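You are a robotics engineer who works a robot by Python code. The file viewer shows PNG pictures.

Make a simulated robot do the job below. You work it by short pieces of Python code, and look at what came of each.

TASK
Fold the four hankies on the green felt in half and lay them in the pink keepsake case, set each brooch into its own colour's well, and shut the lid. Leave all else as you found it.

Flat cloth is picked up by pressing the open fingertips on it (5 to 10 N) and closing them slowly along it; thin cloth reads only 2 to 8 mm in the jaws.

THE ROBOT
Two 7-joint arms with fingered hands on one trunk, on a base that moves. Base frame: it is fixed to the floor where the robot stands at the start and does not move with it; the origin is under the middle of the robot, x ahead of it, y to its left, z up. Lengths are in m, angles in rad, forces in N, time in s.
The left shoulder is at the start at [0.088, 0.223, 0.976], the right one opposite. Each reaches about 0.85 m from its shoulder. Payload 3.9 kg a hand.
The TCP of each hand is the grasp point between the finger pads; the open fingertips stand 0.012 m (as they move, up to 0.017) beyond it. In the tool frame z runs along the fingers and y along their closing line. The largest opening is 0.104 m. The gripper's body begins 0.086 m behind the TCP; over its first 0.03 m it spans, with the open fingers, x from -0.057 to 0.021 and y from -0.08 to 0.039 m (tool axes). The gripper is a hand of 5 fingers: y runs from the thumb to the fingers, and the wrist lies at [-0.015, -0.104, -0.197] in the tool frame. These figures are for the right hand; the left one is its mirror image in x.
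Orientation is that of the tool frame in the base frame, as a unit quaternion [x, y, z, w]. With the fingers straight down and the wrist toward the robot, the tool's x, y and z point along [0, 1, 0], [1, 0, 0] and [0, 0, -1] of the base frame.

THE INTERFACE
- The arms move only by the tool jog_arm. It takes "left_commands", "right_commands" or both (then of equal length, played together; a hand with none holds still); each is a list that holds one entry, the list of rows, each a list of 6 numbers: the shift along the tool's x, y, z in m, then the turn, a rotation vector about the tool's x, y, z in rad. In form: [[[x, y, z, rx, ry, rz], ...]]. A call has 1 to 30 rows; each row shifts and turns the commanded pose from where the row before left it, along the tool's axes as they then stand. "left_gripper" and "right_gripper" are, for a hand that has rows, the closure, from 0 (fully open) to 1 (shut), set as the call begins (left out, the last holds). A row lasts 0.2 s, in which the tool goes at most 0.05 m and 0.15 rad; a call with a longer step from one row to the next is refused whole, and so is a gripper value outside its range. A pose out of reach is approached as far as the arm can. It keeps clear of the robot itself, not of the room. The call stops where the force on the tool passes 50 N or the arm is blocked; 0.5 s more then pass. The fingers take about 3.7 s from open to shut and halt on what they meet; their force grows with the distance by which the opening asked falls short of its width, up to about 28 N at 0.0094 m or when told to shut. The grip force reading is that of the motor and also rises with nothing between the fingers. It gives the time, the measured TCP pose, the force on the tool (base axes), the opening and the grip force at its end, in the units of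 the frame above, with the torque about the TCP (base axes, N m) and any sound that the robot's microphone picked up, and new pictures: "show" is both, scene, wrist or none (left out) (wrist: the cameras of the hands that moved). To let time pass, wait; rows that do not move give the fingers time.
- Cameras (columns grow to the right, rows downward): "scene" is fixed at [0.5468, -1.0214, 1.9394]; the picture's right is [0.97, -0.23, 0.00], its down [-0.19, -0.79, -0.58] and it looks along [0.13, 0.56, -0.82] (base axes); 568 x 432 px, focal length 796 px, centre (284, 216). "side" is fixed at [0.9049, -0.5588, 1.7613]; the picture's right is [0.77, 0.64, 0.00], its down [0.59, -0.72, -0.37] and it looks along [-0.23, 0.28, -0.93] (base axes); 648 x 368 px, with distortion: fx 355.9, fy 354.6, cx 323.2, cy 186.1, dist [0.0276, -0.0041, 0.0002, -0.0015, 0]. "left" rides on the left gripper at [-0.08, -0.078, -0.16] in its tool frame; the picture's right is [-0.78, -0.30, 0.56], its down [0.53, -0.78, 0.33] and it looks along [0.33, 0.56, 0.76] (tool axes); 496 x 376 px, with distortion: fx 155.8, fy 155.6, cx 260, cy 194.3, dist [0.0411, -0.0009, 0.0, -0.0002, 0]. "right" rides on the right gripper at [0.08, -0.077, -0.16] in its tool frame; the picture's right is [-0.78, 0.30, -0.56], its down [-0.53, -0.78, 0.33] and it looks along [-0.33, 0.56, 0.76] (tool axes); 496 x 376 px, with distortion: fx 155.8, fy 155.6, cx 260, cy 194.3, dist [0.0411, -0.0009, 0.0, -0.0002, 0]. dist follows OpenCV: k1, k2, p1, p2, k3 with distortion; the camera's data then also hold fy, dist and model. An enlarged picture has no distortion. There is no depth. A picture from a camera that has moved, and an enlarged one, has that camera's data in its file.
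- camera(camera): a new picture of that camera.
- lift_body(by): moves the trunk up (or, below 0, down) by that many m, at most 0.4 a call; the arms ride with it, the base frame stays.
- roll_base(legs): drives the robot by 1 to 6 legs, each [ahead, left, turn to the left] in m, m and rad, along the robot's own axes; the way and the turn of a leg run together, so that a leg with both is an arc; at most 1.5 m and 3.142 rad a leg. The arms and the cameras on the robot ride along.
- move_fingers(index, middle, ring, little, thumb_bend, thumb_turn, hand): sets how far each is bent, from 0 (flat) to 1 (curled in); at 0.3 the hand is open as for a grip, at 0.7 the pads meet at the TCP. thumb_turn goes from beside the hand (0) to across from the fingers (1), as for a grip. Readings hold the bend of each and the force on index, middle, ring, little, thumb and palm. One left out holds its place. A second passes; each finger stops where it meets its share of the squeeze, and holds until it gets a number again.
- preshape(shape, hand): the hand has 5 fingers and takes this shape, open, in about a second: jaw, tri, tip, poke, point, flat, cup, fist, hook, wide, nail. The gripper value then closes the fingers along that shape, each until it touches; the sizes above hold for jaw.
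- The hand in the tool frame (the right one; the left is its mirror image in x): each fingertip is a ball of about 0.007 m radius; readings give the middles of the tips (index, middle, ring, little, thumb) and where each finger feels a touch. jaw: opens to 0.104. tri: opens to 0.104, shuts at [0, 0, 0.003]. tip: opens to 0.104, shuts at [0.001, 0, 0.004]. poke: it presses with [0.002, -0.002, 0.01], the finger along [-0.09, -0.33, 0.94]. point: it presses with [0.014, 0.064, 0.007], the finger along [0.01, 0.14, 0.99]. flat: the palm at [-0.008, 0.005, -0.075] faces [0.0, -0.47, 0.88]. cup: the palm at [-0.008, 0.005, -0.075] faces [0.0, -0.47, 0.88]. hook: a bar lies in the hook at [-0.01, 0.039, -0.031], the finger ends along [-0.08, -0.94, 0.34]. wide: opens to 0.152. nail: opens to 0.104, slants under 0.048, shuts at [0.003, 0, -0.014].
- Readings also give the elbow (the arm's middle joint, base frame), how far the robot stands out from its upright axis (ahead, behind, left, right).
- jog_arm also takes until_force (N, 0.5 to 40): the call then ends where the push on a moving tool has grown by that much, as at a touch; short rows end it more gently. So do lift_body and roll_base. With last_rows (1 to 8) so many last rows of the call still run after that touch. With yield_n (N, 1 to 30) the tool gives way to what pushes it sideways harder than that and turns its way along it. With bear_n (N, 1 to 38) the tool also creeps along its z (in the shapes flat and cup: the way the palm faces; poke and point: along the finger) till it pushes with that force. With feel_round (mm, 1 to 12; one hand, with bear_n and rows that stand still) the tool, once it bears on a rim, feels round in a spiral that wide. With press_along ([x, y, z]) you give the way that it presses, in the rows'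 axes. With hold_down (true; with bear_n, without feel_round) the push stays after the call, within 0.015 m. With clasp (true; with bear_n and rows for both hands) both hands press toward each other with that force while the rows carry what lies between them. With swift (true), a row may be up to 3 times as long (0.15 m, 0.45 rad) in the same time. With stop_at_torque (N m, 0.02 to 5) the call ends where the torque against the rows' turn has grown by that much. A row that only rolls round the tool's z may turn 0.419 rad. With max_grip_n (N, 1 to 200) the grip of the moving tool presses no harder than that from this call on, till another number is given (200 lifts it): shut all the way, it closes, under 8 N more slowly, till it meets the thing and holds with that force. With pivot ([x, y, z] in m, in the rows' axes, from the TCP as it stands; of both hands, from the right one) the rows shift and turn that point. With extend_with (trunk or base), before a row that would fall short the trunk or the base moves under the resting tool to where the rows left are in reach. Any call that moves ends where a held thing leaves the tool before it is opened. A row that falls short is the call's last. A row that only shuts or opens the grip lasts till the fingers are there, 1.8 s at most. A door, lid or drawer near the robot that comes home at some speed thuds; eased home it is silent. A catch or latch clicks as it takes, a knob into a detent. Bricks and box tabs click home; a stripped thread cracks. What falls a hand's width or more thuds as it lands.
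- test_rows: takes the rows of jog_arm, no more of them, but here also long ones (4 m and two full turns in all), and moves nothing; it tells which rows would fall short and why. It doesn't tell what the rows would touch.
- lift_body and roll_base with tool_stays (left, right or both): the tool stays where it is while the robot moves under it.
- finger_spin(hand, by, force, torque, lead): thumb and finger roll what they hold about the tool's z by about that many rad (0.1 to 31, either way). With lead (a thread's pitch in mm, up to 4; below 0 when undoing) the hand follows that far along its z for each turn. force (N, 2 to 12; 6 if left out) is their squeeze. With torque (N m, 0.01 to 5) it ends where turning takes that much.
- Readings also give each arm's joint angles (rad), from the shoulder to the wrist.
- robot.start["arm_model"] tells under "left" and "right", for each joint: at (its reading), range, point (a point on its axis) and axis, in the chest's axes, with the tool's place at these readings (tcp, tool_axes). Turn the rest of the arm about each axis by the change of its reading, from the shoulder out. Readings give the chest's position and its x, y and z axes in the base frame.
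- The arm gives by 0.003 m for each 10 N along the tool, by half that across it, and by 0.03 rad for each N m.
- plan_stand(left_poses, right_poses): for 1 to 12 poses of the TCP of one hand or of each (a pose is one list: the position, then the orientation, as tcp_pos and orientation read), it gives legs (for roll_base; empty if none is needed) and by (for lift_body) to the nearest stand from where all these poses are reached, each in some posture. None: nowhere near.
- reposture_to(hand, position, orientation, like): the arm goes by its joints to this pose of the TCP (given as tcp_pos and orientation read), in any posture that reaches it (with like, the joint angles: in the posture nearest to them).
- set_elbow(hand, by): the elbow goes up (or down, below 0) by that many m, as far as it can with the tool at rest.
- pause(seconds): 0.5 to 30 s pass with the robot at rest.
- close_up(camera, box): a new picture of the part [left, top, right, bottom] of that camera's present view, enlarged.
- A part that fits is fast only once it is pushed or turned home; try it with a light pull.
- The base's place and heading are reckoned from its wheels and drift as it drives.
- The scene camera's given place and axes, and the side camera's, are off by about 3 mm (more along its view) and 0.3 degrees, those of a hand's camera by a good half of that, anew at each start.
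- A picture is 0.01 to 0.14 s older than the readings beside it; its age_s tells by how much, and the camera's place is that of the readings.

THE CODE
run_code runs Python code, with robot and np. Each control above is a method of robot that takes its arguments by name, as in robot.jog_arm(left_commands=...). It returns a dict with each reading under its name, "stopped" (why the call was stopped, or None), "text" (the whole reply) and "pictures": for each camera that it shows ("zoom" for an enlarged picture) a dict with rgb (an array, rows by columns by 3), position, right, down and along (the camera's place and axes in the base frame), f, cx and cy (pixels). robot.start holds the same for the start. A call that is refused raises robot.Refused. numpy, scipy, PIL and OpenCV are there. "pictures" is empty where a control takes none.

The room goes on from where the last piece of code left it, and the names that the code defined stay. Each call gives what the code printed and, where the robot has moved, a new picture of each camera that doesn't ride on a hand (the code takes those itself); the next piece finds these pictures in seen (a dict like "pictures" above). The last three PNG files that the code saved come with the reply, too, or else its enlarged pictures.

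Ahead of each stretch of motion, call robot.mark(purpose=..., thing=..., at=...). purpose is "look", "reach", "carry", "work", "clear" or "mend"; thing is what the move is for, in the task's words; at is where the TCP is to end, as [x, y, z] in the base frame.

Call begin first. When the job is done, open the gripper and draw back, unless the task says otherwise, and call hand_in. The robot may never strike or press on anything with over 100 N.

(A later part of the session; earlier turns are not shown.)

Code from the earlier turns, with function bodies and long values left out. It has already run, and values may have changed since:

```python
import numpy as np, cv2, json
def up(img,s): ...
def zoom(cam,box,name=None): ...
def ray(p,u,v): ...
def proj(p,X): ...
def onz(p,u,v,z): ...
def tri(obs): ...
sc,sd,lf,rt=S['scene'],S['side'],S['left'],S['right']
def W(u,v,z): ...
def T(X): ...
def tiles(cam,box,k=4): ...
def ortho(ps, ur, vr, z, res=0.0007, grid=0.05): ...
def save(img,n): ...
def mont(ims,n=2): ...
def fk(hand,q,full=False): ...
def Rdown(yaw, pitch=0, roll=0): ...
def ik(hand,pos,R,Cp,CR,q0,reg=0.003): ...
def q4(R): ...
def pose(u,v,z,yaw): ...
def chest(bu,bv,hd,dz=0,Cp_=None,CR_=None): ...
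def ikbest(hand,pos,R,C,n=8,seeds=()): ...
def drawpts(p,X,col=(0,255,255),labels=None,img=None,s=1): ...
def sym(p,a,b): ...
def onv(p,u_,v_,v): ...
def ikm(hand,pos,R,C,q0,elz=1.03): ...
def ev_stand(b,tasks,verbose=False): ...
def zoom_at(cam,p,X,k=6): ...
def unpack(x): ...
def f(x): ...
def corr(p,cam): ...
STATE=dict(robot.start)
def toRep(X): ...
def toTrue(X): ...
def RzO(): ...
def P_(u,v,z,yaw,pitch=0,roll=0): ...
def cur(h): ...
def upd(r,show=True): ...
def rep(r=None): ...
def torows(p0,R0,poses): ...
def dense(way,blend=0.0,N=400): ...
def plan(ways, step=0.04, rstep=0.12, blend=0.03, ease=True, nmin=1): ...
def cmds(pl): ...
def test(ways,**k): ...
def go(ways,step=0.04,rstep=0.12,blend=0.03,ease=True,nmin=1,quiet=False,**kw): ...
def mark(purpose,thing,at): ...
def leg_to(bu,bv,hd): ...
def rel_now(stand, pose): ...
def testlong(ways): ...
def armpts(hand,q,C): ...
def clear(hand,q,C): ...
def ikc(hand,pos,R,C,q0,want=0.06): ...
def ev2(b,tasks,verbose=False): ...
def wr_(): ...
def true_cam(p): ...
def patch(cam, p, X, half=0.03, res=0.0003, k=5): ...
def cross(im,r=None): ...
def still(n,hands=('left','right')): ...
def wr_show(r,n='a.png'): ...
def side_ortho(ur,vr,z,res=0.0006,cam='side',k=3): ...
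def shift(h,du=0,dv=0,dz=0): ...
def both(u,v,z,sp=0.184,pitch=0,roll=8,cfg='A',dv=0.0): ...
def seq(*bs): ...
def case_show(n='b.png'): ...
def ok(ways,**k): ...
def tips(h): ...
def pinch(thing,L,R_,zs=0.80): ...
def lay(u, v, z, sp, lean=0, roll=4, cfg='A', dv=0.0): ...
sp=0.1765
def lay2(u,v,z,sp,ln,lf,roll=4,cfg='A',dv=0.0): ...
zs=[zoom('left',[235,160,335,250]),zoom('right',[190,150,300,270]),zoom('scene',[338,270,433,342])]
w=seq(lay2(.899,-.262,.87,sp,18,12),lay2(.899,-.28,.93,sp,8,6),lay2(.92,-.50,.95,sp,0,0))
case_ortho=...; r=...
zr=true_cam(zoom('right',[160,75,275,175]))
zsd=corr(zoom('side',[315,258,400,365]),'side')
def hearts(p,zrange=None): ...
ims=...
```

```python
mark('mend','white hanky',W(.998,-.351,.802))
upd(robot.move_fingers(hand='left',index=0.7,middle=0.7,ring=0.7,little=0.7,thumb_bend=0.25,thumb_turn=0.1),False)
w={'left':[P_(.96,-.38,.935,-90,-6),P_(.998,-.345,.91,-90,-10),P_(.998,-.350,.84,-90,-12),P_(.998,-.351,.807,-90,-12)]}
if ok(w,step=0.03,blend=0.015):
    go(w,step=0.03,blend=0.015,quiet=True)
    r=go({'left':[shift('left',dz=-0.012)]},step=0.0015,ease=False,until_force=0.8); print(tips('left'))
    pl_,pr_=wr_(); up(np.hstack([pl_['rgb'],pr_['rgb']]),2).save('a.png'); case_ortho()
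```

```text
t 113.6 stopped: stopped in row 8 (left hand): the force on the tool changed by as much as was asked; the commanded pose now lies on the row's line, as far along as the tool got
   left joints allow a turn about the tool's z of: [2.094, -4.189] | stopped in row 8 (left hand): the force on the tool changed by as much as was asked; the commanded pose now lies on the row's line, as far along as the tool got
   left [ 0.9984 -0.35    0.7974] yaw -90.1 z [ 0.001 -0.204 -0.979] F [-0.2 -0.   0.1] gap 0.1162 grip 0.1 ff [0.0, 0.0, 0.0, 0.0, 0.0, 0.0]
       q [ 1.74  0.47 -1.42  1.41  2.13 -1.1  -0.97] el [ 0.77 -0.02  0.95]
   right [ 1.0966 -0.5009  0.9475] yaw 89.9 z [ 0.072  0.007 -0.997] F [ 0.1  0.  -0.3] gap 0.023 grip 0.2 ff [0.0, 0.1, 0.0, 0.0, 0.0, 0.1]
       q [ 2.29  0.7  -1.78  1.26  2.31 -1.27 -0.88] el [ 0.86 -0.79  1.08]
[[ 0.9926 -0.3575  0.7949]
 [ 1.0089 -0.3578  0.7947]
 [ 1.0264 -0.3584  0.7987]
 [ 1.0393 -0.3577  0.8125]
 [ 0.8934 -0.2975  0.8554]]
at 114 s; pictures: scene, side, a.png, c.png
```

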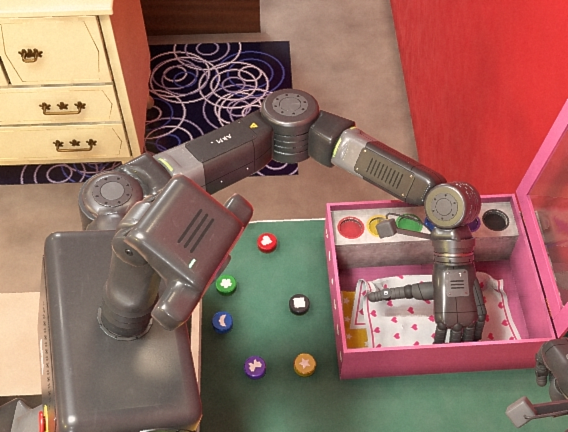

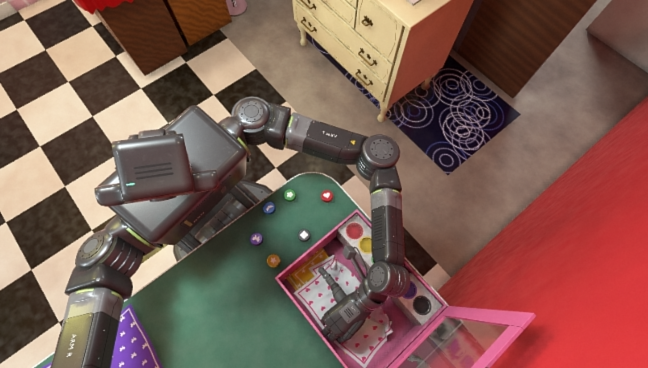

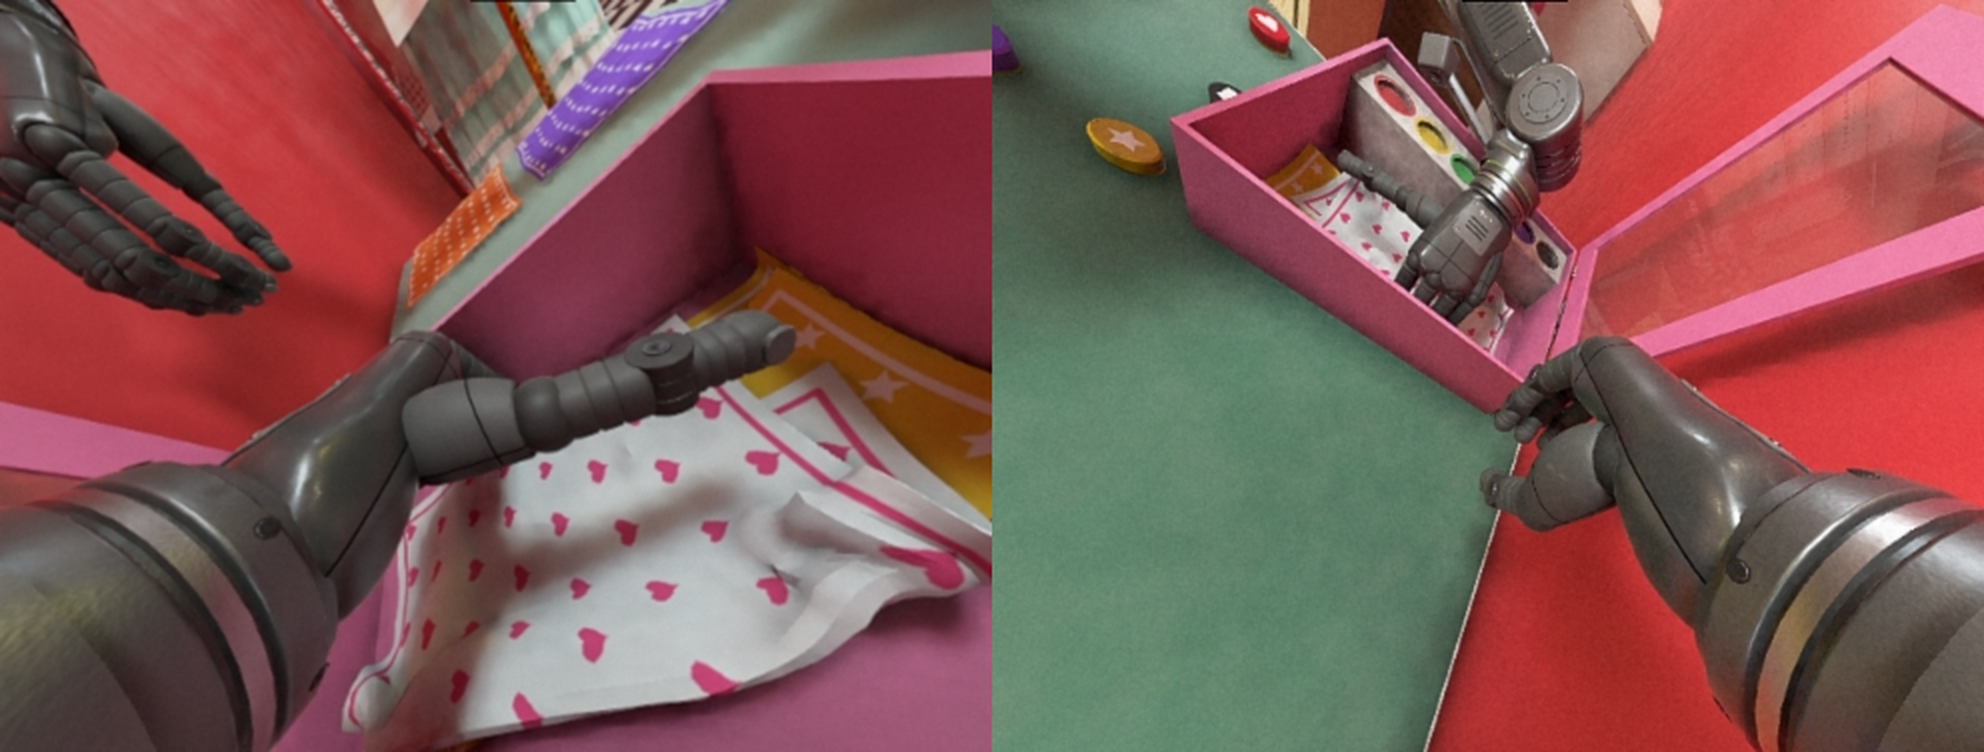

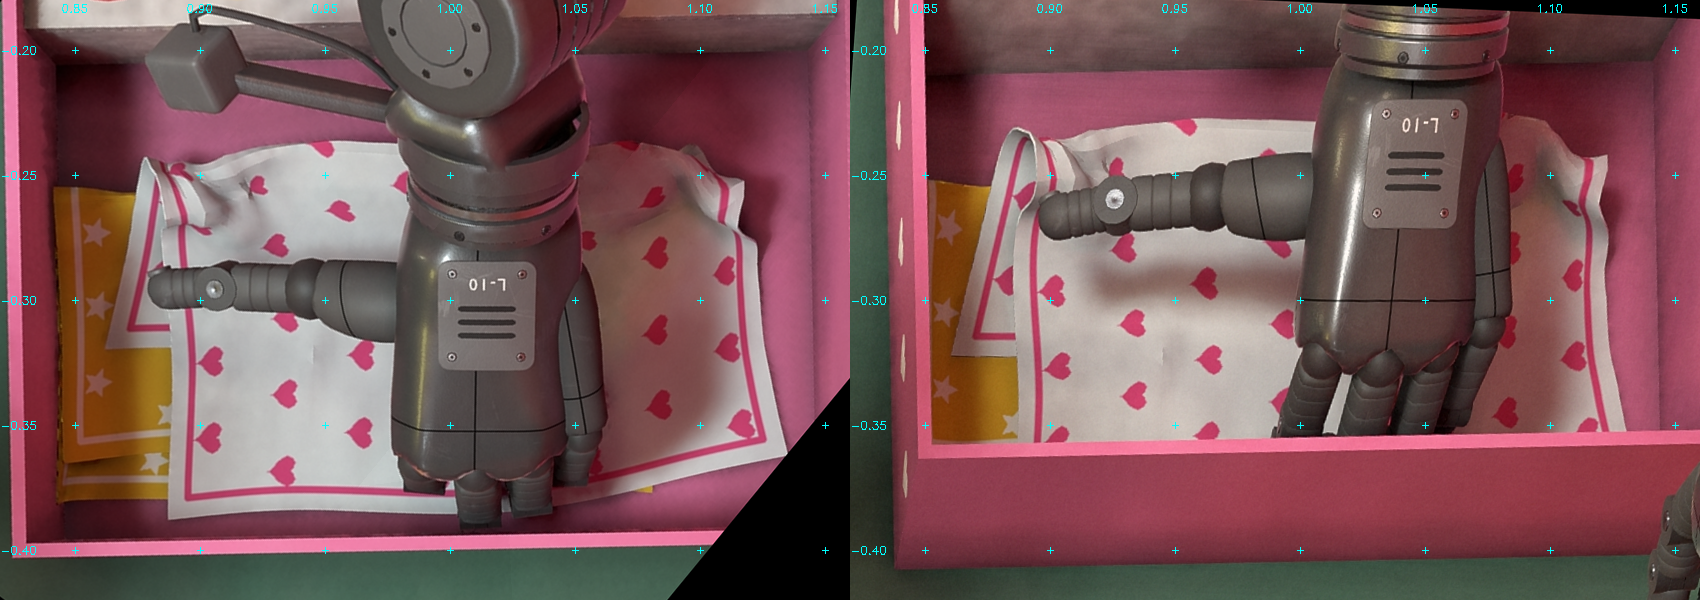

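```python
mark('mend','white hanky',W(.992,-.33,.797))
p0=cur('left')
pl={'left':[p0,p0]+[(p0[0]+RzO()@W(-0.007,0.02,0)*k/6,p0[1]) for k in range(1,7)]}
r=upd(robot.jog_arm(**cmds(pl),bear_n=1.0)); print(tips('left'))
pl_,pr_=wr_(); up(np.hstack([pl_['rgb'],pr_['rgb']]),2).save('a.png'); case_ortho()
```

```text
t 115.6 stopped: None
   left joints allow a turn about the tool's z of: [2.094, -3.665]
   left [ 0.9915 -0.3313  0.7964] yaw -90.1 z [ 0.003 -0.206 -0.979] F [ 0.3 -1.4  3. ] gap 0.1165 grip 0.1 ff [0.0, 0.0, 0.1, 0.0, 0.0, 0.0]
       q [ 1.73  0.52 -1.4   1.45  2.13 -1.12 -0.99] el [ 0.76 -0.01  0.94]
   right [ 1.0964 -0.5011  0.9476] yaw 89.9 z [ 0.072  0.007 -0.997] F [ 0.2  0.1 -0.1] gap 0.023 grip 0.1 ff [0.1, 0.0, 0.0, 0.0, 0.1, 0.0]
       q [ 2.29  0.7  -1.78  1.25  2.31 -1.27 -0.89] el [ 0.86 -0.79  1.08]
[[ 0.9857 -0.3397  0.7941]
 [ 1.0024 -0.3401  0.7947]
 [ 1.0195 -0.3398  0.7978]
 [ 1.0324 -0.339   0.8116]
 [ 0.8863 -0.2788  0.8541]]
at 116 s; pictures: scene, side, a.png, c.png
```

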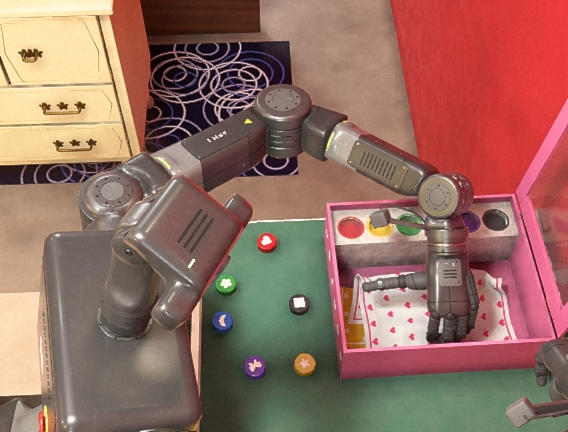

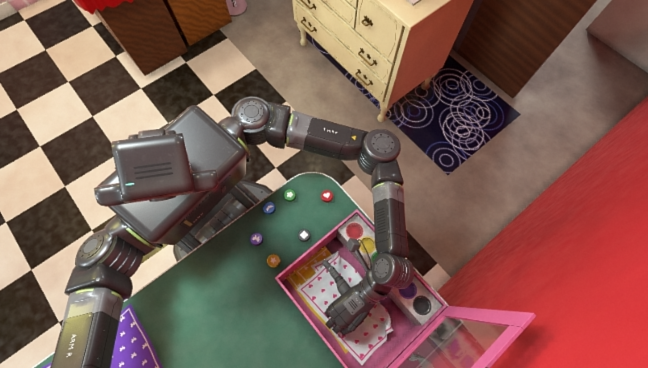

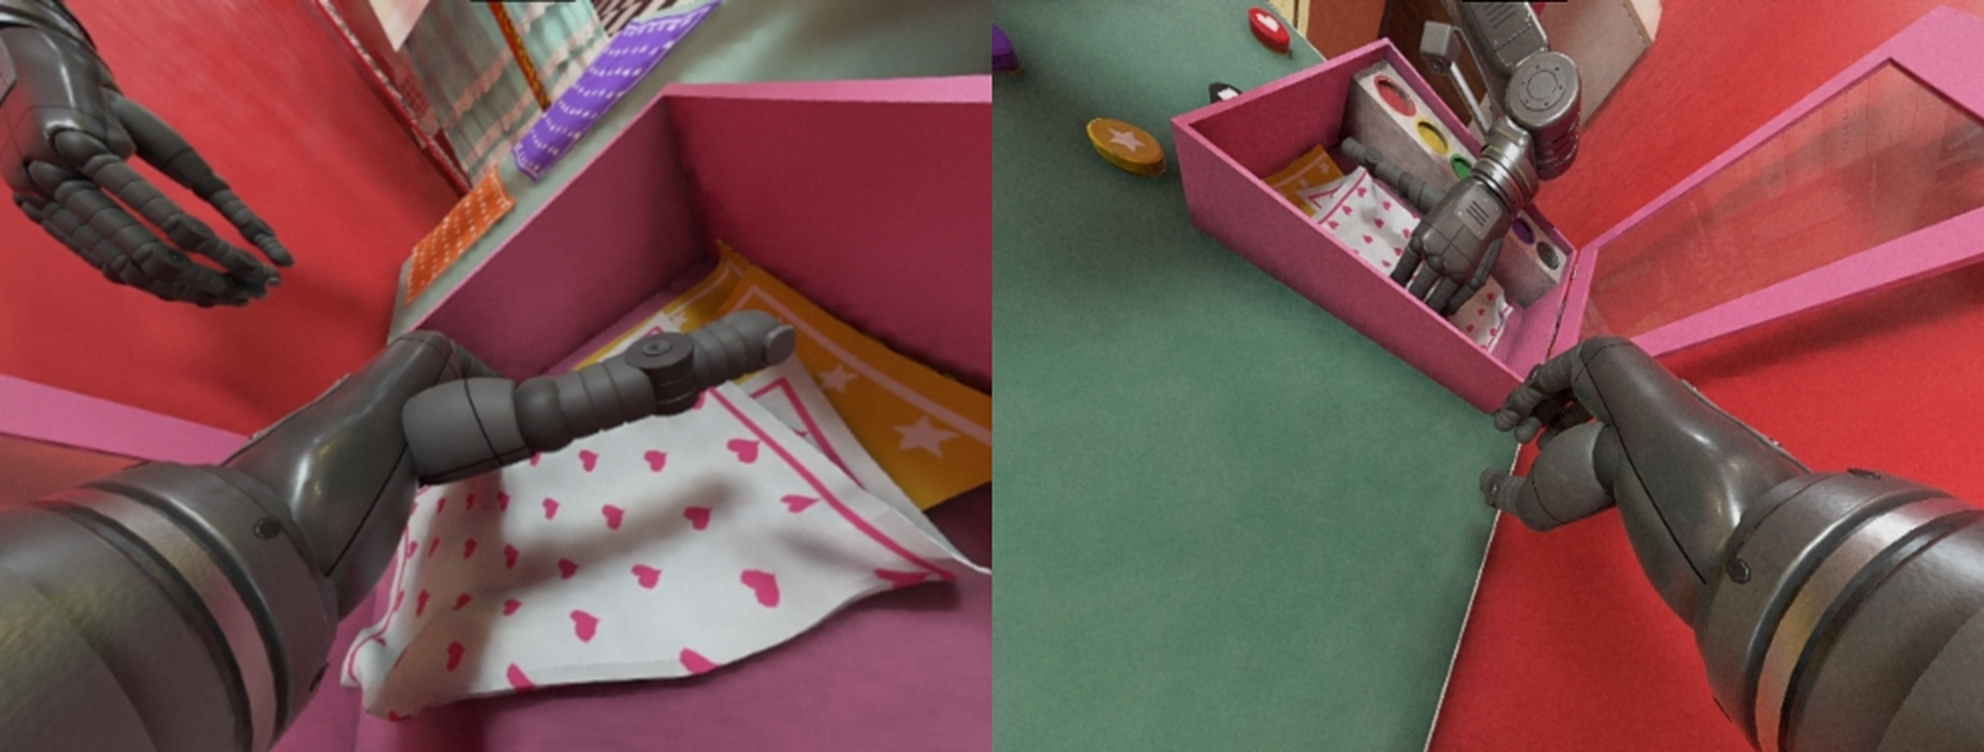

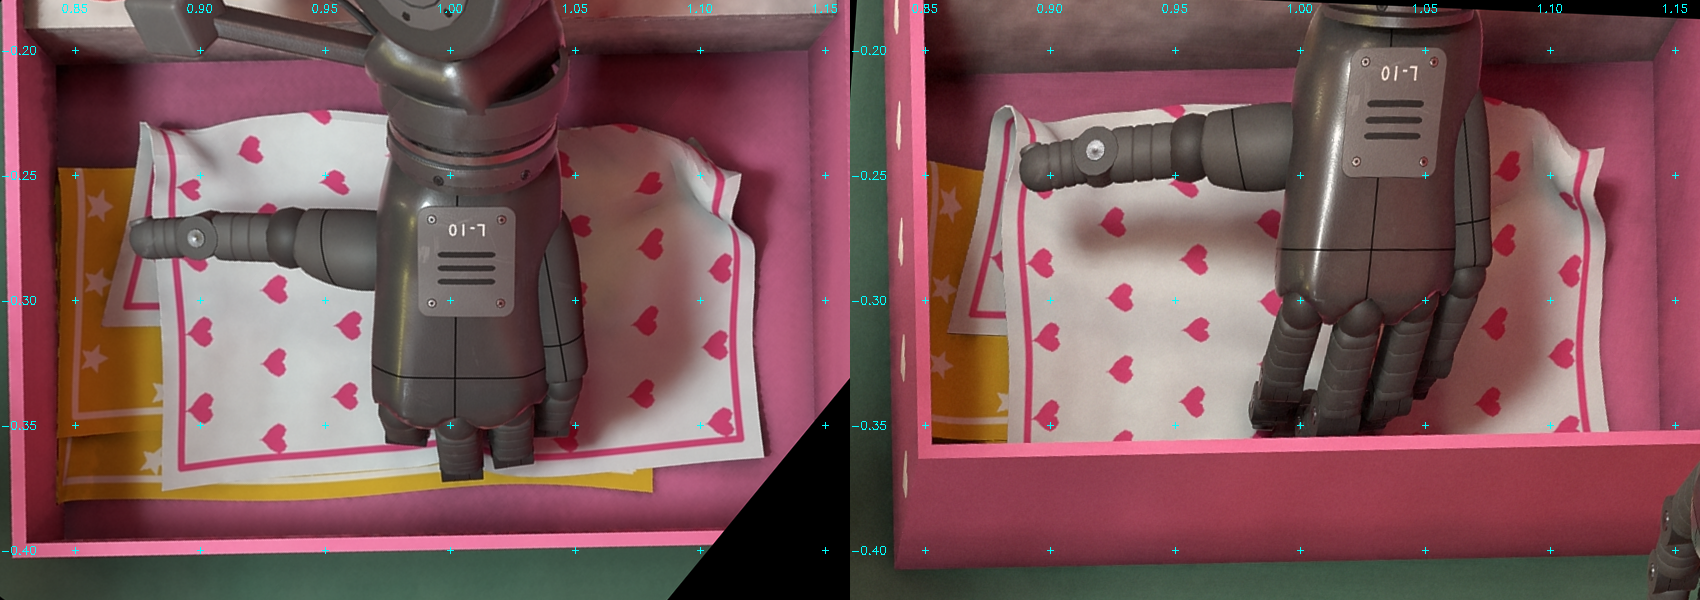

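```python
mark('mend','white hanky',W(.998,-.352,.797))
p0=cur('left')
pl={'left':[(p0[0]+RzO()@W(0.004,-0.021,0)*k/6,p0[1]) for k in range(1,7)]}
r=upd(robot.jog_arm(**cmds(pl)),False)
w={'left':[shift('left',dz=0.03,dv=0.004),P_(.985,-.33,.90,-90,-4),P_(.905,-.30,.92,-90,4)]}
if ok(w,step=0.03,blend=0.015):
    go({'left':w['left'][:2]},step=0.03,blend=0.015,quiet=True)
    r=go({'left':w['left'][2:]},step=0.02,left_gripper=0.66)
    print(STATE['left_fingertips'])
    pl_,pr_=wr_(); up(np.hstack([pl_['rgb'],pr_['rgb']]),2).save('a.png'); case_ortho(0.81)
```

```text
t 120.4 stopped: None
   left joints allow a turn about the tool's z of: [2.269, -4.014]
   left [ 0.9047 -0.2993  0.9212] yaw -90.0 z [-0.004  0.064 -0.998] F [-0.1 -0.1 -0.3] gap 0.0349 grip 0.1 ff [0.0, 0.0, 0.0, 0.0, 0.1, 0.0]
       q [ 2.09  0.63 -1.41  1.73  2.15 -1.35 -0.6 ] el [0.73 0.02 1.04]
   right [ 1.0964 -0.5007  0.948 ] yaw 89.9 z [ 0.072  0.007 -0.997] F [-0.1 -0.  -0.1] gap 0.023 grip 0.1 ff [0.0, 0.0, 0.0, 0.0, 0.1, 0.1]
       q [ 2.29  0.7  -1.78  1.25  2.31 -1.27 -0.88] el [ 0.86 -0.79  1.08]
[[-0.005, 0.0254, 0.0042], [0.0109, 0.0237, 0.0042], [0.0279, 0.0258, 0.0003], [0.0433, 0.0282, -0.0117], [-0.0002, -0.0257, 0.0032]]
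at 120 s; pictures: scene, side, a.png, c.png
```

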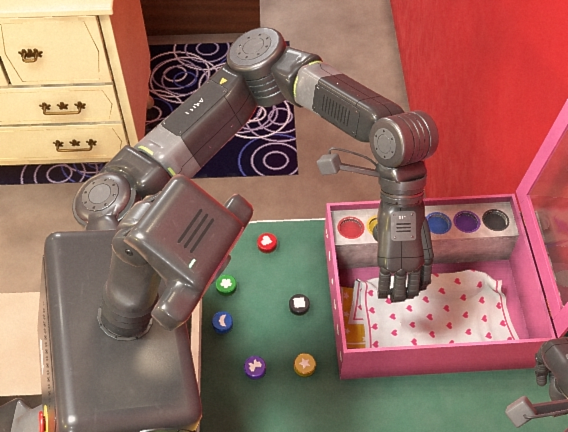

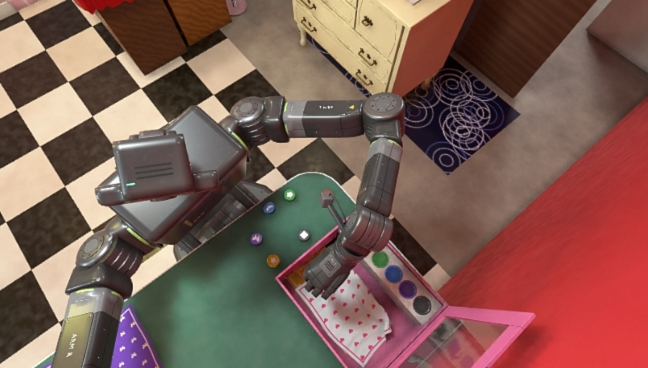

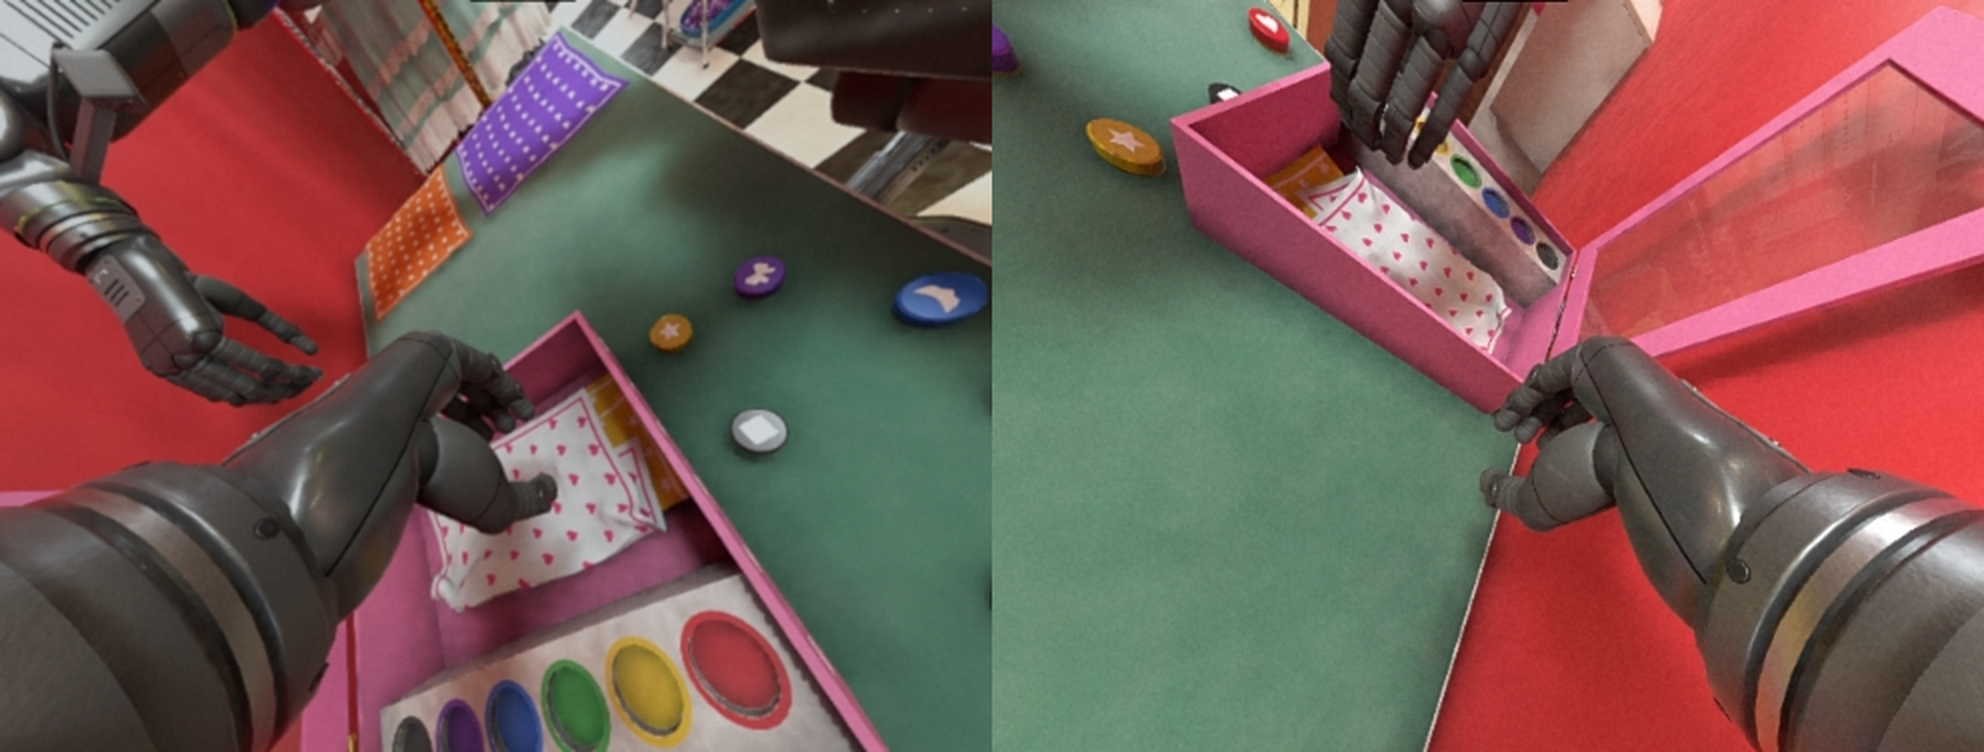

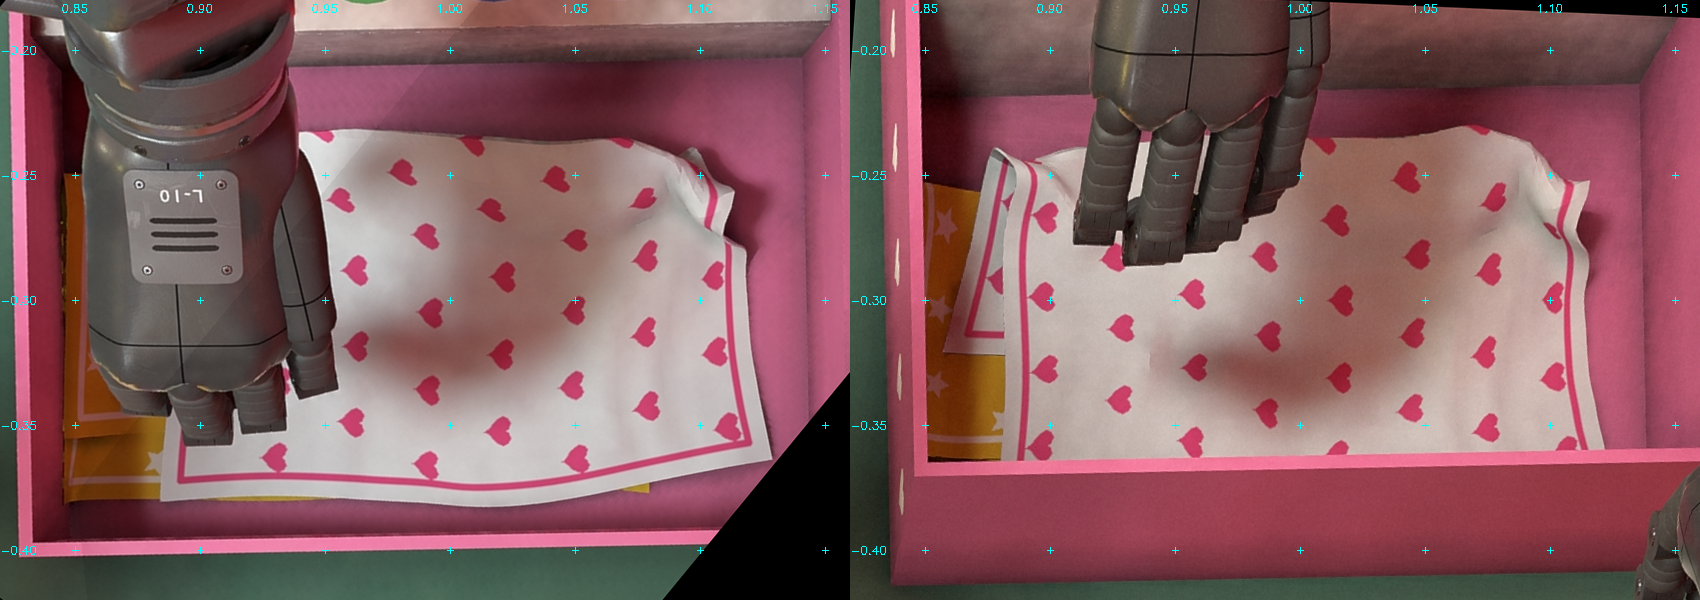

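```python
z=zoom('left',[200,160,290,275]); up(z['rgb'],2).save('a.png'); zt=z
p,R=cur('left')
img=np.ascontiguousarray(np.array(up(z['rgb'],2)))
for y in np.arange(-0.07,0.071,0.01):
    for zz in np.arange(-0.09,0.011,0.01):
        uv=proj(z,p+R@np.array([-0.002,y,zz]))[0][0]*2
        cv2.circle(img,(int(uv[0]),int(uv[1])),2,(0,255,255) if abs(round(y*100))%5 else (255,255,0),-1)
        if abs(zz-0.01)<1e-6 : cv2.putText(img,'%d'%round(y*100),(int(uv[0])+4,int(uv[1])),cv2.FONT_HERSHEY_SIMPLEX,0.4,(255,255,0),1)
        if abs(y+0.07)<1e-6 : cv2.putText(img,'z%d'%round(zz*100),(int(uv[0])+4,int(uv[1])+10),cv2.FONT_HERSHEY_SIMPLEX,0.4,(0,255,0),1)
save(img,'a.png')
za=zoom('left',[205,235,345,315]); zb=zoom('right',[160,75,265,175]); save(mont([za['rgb'],zb['rgb']]),'b.png')
```

```text
at 120 s; pictures: a.png, b.png
```

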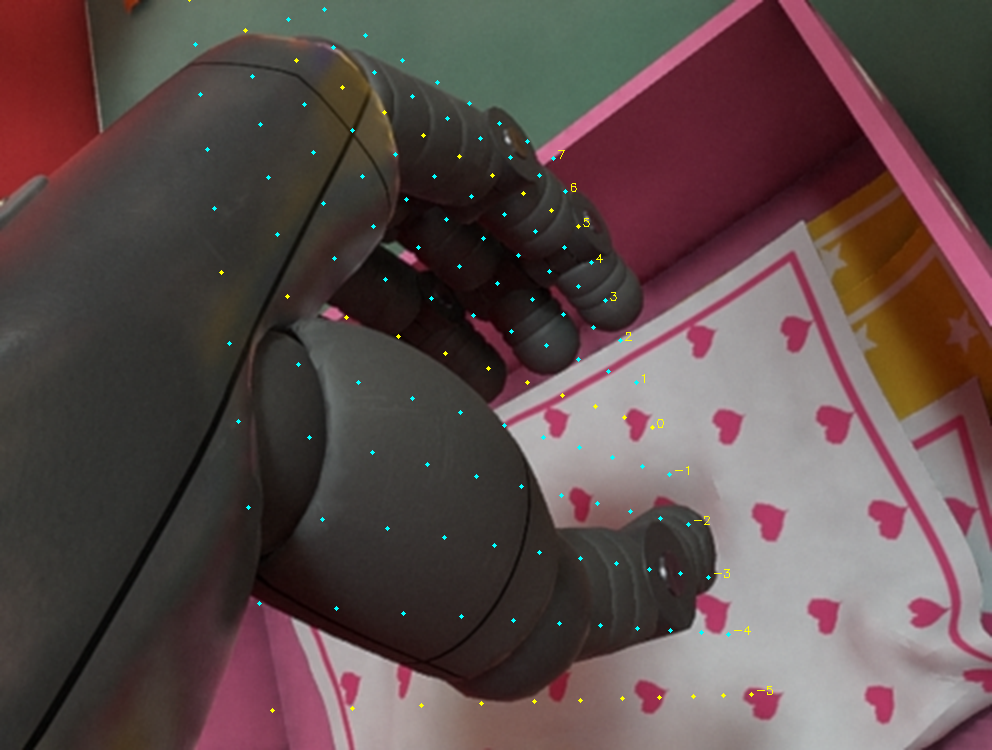

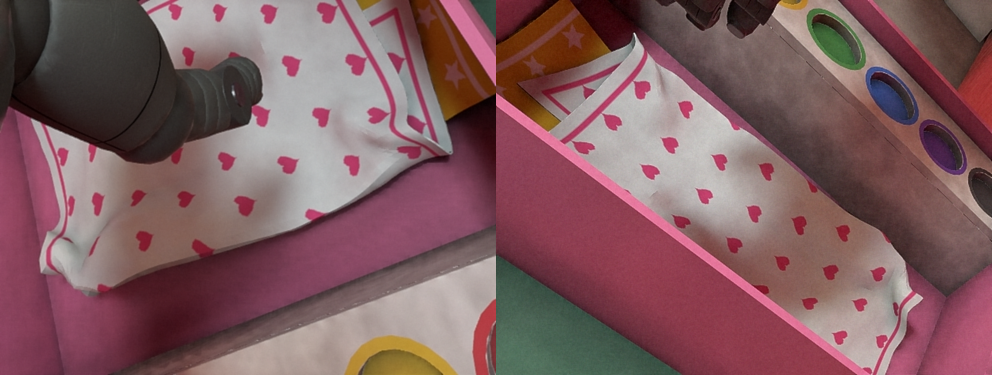

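```python
A_,B_=true_cam(za),true_cam(zb)
for n,a_,b_ in [('near top',(452,155),(139,35)),('h fold .95',(313,214),(241,127)),('h fold 1.01',(200,247),(317,187)),('far top',(80,291),(392,235)),('h .92',(351,164),(190,107)),('h near',(377,116),(146,90)),('h1.04',(143,241),(346,233)),('h1.08',(92,246),(383,274))]:
    X,e=tri([(A_,*a_),(B_,*b_)]); print(n,T(X),e)
for uv in [(400,172),(370,188),(120,276)]:
    print([T(onz(A_,*uv,z)).round(3) for z in (0.80,0.81,0.82)])
```

```text
near top [ 0.8771 -0.2324  0.8037] [0.6, 0.6]
h fold .95 [ 0.9494 -0.2316  0.802 ] [1.1, 1.1]
h fold 1.01 [ 1.0087 -0.2372  0.8123] [0.7, 0.7]
far top [ 1.0679 -0.2412  0.8323] [3.4, 3.4]
h .92 [ 0.9218 -0.2451  0.7988] [0.1, 0.1]
h near [ 0.9001 -0.2592  0.7985] [0.1, 0.1]
h1.04 [ 1.0418 -0.2505  0.8112] [0.3, 0.3]
h1.08 [ 1.0774 -0.2584  0.8118] [0.3, 0.3]
[array([ 0.902, -0.234,  0.8  ]), array([ 0.899, -0.234,  0.81 ]), array([ 0.896, -0.234,  0.82 ])]
[array([ 0.918, -0.233,  0.8  ]), array([ 0.915, -0.233,  0.81 ]), array([ 0.911, -0.233,  0.82 ])]
[array([ 1.073, -0.24 ,  0.8  ]), array([ 1.064, -0.24 ,  0.81 ]), array([ 1.055, -0.239,  0.82 ])]
at 120 s; pictures: none, as the robot has not moved
```

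```python
mark('mend','white hanky',W(.972,-.354,.798))
upd(robot.move_fingers(hand='left',index=0.7,middle=0.7,ring=0.7,little=0.7,thumb_bend=0.25,thumb_turn=0.1),False)
w={'left':[P_(.972,-.345,.905,-90,-12),P_(.972,-.353,.84,-90,-14),P_(.972,-.354,.802,-90,-14)]}
if ok(w,step=0.025,blend=0.015):
    go(w,step=0.025,blend=0.015,quiet=True)
    r=go({'left':[shift('left',dz=-0.007)]},step=0.001,ease=False,until_force=0.8); print(tips('left'))
    F0=np.array(STATE['left_ft_force'])
    def stroke(du,dv,dz,n=4):
        R=cur('left')[1]; s_=R.T@(RzO()@W(du,dv,dz))/n
        r=upd(robot.jog_arm(left_commands=[[[float(x) for x in s_]+[0,0,0]]*n]),False)
        print(T(toTrue(cur('left')[0])),'F',T(np.array(STATE['left_ft_force'])).round(1))
    stroke(-0.0025,0.013,-0.0002)
    case_ortho(0.795)
```

```text
t 124.8 stopped: stopped in row 2 (left hand): the force on the tool changed by as much as was asked; the commanded pose now lies on the row's line, as far along as the tool got
   left joints allow a turn about the tool's z of: [2.269, -4.014] | stopped in row 2 (left hand): the force on the tool changed by as much as was asked; the commanded pose now lies on the row's line, as far along as the tool got
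   left [ 0.9724 -0.3525  0.8017] yaw -90.2 z [ 0.006 -0.239 -0.971] F [-1.3  1.6  0.1] gap 0.1165 grip 0.8 ff [0.1, 1.7, 0.0, 0.0, 0.0, 0.0]
       q [ 1.72  0.54 -1.41  1.54  2.12 -1.05 -0.93] el [ 0.76 -0.    0.94]
   right [ 1.0962 -0.5002  0.9479] yaw 89.9 z [ 0.072  0.007 -0.997] F [-0.1 -0.1 -0.2] gap 0.023 grip 0.1 ff [0.0, 0.0, 0.0, 0.1, 0.0, 0.0]
       q [ 2.29  0.7  -1.78  1.26  2.31 -1.27 -0.89] el [ 0.86 -0.79  1.09]
[[ 0.9669 -0.3605  0.8   ]
 [ 0.9828 -0.3623  0.7982]
 [ 1.0011 -0.3606  0.8039]
 [ 1.0138 -0.3606  0.8163]
 [ 0.867  -0.2983  0.8579]]
[ 0.9705 -0.3403  0.8013] F [-0.3  0.1 -0.1]
at 126 s; pictures: scene, side, c.png
```

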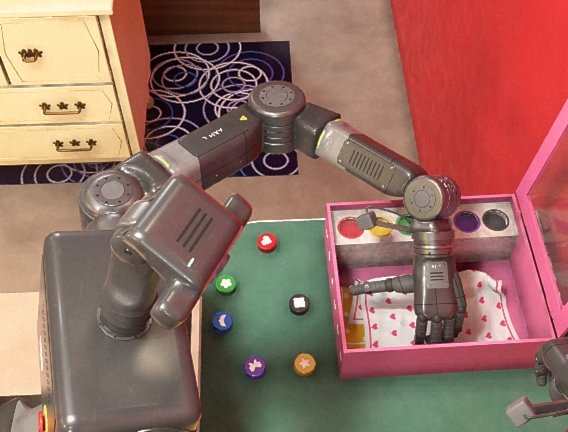

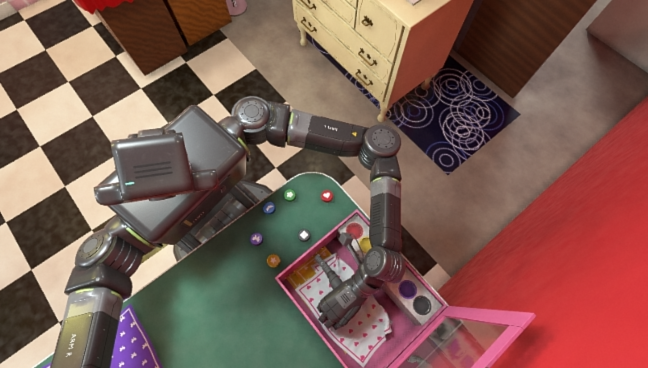

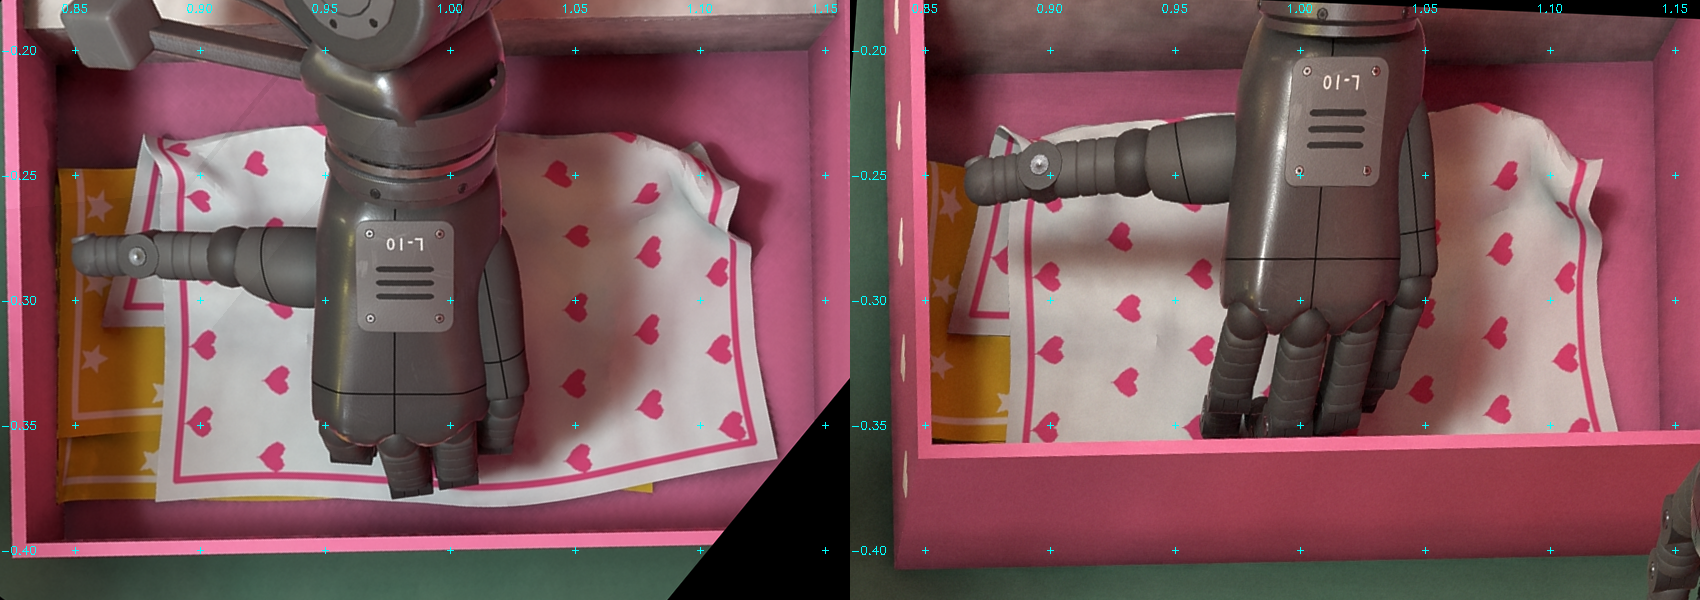

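```python
go({'left':[shift('left',dv=-0.006,dz=-0.002)]},quiet=True)
r=go({'left':[shift('left',dz=-0.005)]},step=0.001,ease=False,until_force=0.8); print(tips('left'))
stroke(-0.0025,0.012,-0.0002)
case_ortho(0.795)
```

```text
t 128.1 stopped: stopped in row 5 (left hand): the force on the tool changed by as much as was asked; the commanded pose now lies on the row's line, as far along as the tool got
   left joints allow a turn about the tool's z of: [2.269, -4.189] | stopped in row 5 (left hand): the force on the tool changed by as much as was asked; the commanded pose now lies on the row's line, as far along as the tool got
   left [ 0.9707 -0.347   0.7962] yaw -90.2 z [ 0.006 -0.237 -0.972] F [-0.2  0.4  0.7] gap 0.1165 grip 0.0 ff [0.0, 0.0, 0.1, 0.1, 0.1, 0.0]
       q [ 1.7   0.55 -1.4   1.55  2.12 -1.06 -0.94] el [0.76 0.   0.94]
   right [ 1.0965 -0.5009  0.9476] yaw 89.9 z [ 0.072  0.007 -0.997] F [-0.1 -0.  -0.3] gap 0.023 grip 0.1 ff [0.0, 0.1, 0.0, 0.1, 0.0, 0.0]
       q [ 2.29  0.7  -1.78  1.25  2.31 -1.27 -0.89] el [ 0.86 -0.79  1.09]
[[ 0.9652 -0.355   0.7945]
 [ 0.9838 -0.3527  0.7947]
 [ 0.9994 -0.3551  0.7984]
 [ 1.0121 -0.3551  0.8108]
 [ 0.8652 -0.2929  0.8526]]
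[ 0.9676 -0.3348  0.7964] F [-0.2 -0.1  0.2]
at 129 s; pictures: scene, side, c.png
```

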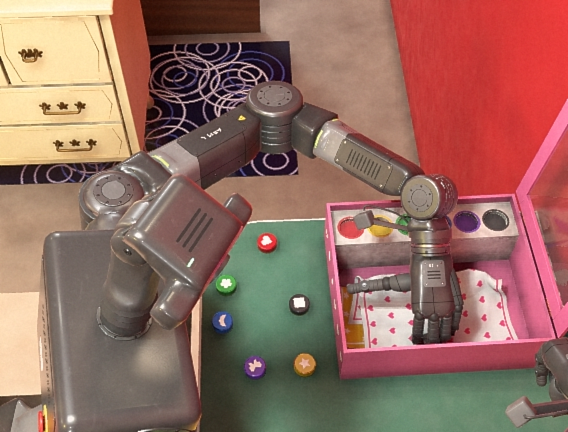

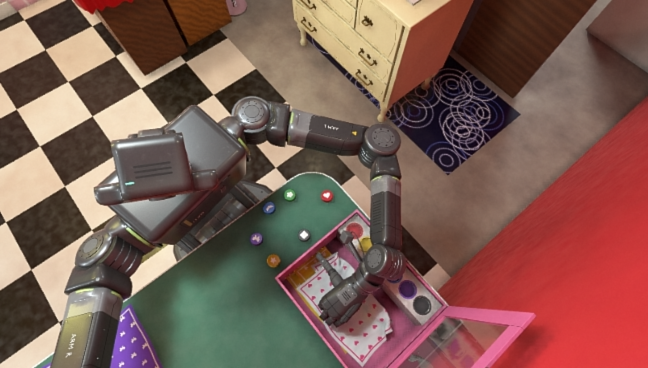

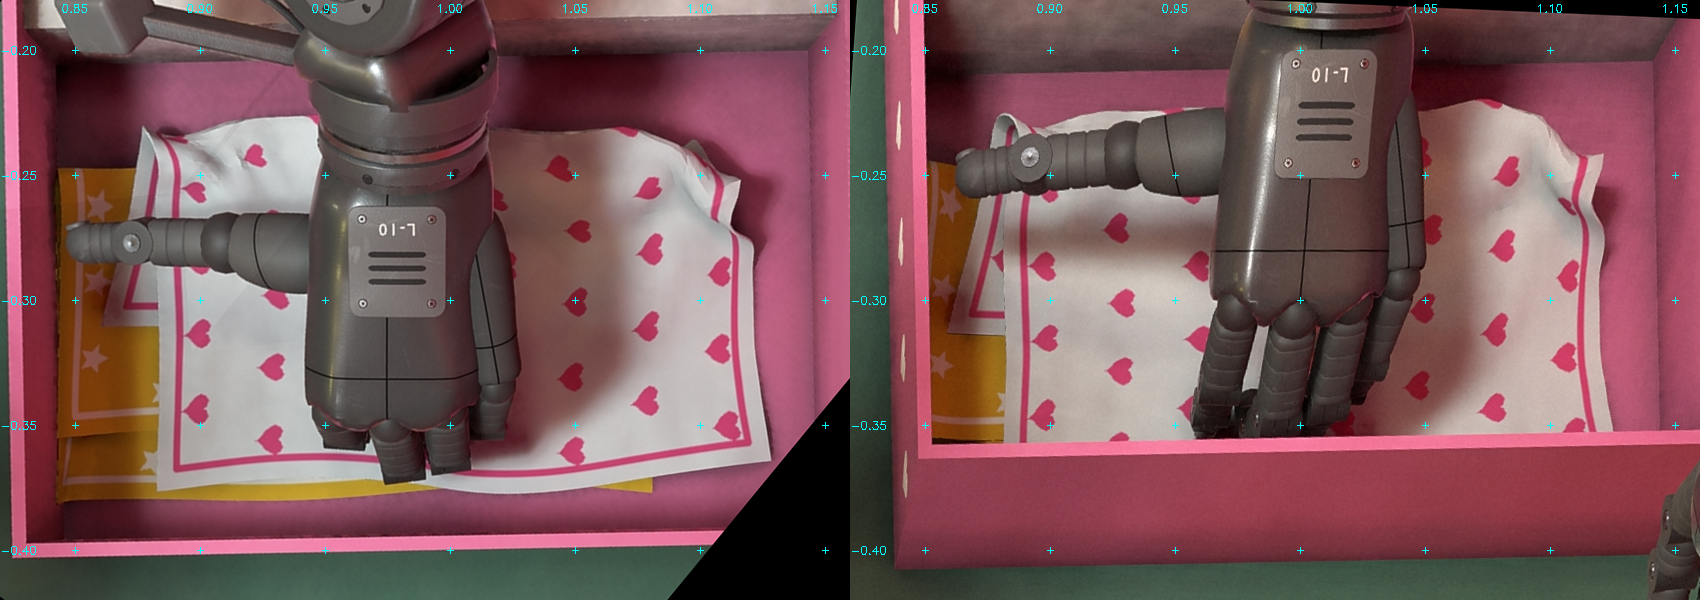

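```python
stroke(-0.002,0.016,-0.0005,5)
case_ortho(0.795)
```

```text
[ 0.9662 -0.3187  0.7964] F [-0.3 -0.7  0.9]
at 131 s; pictures: scene, side, c.png
```

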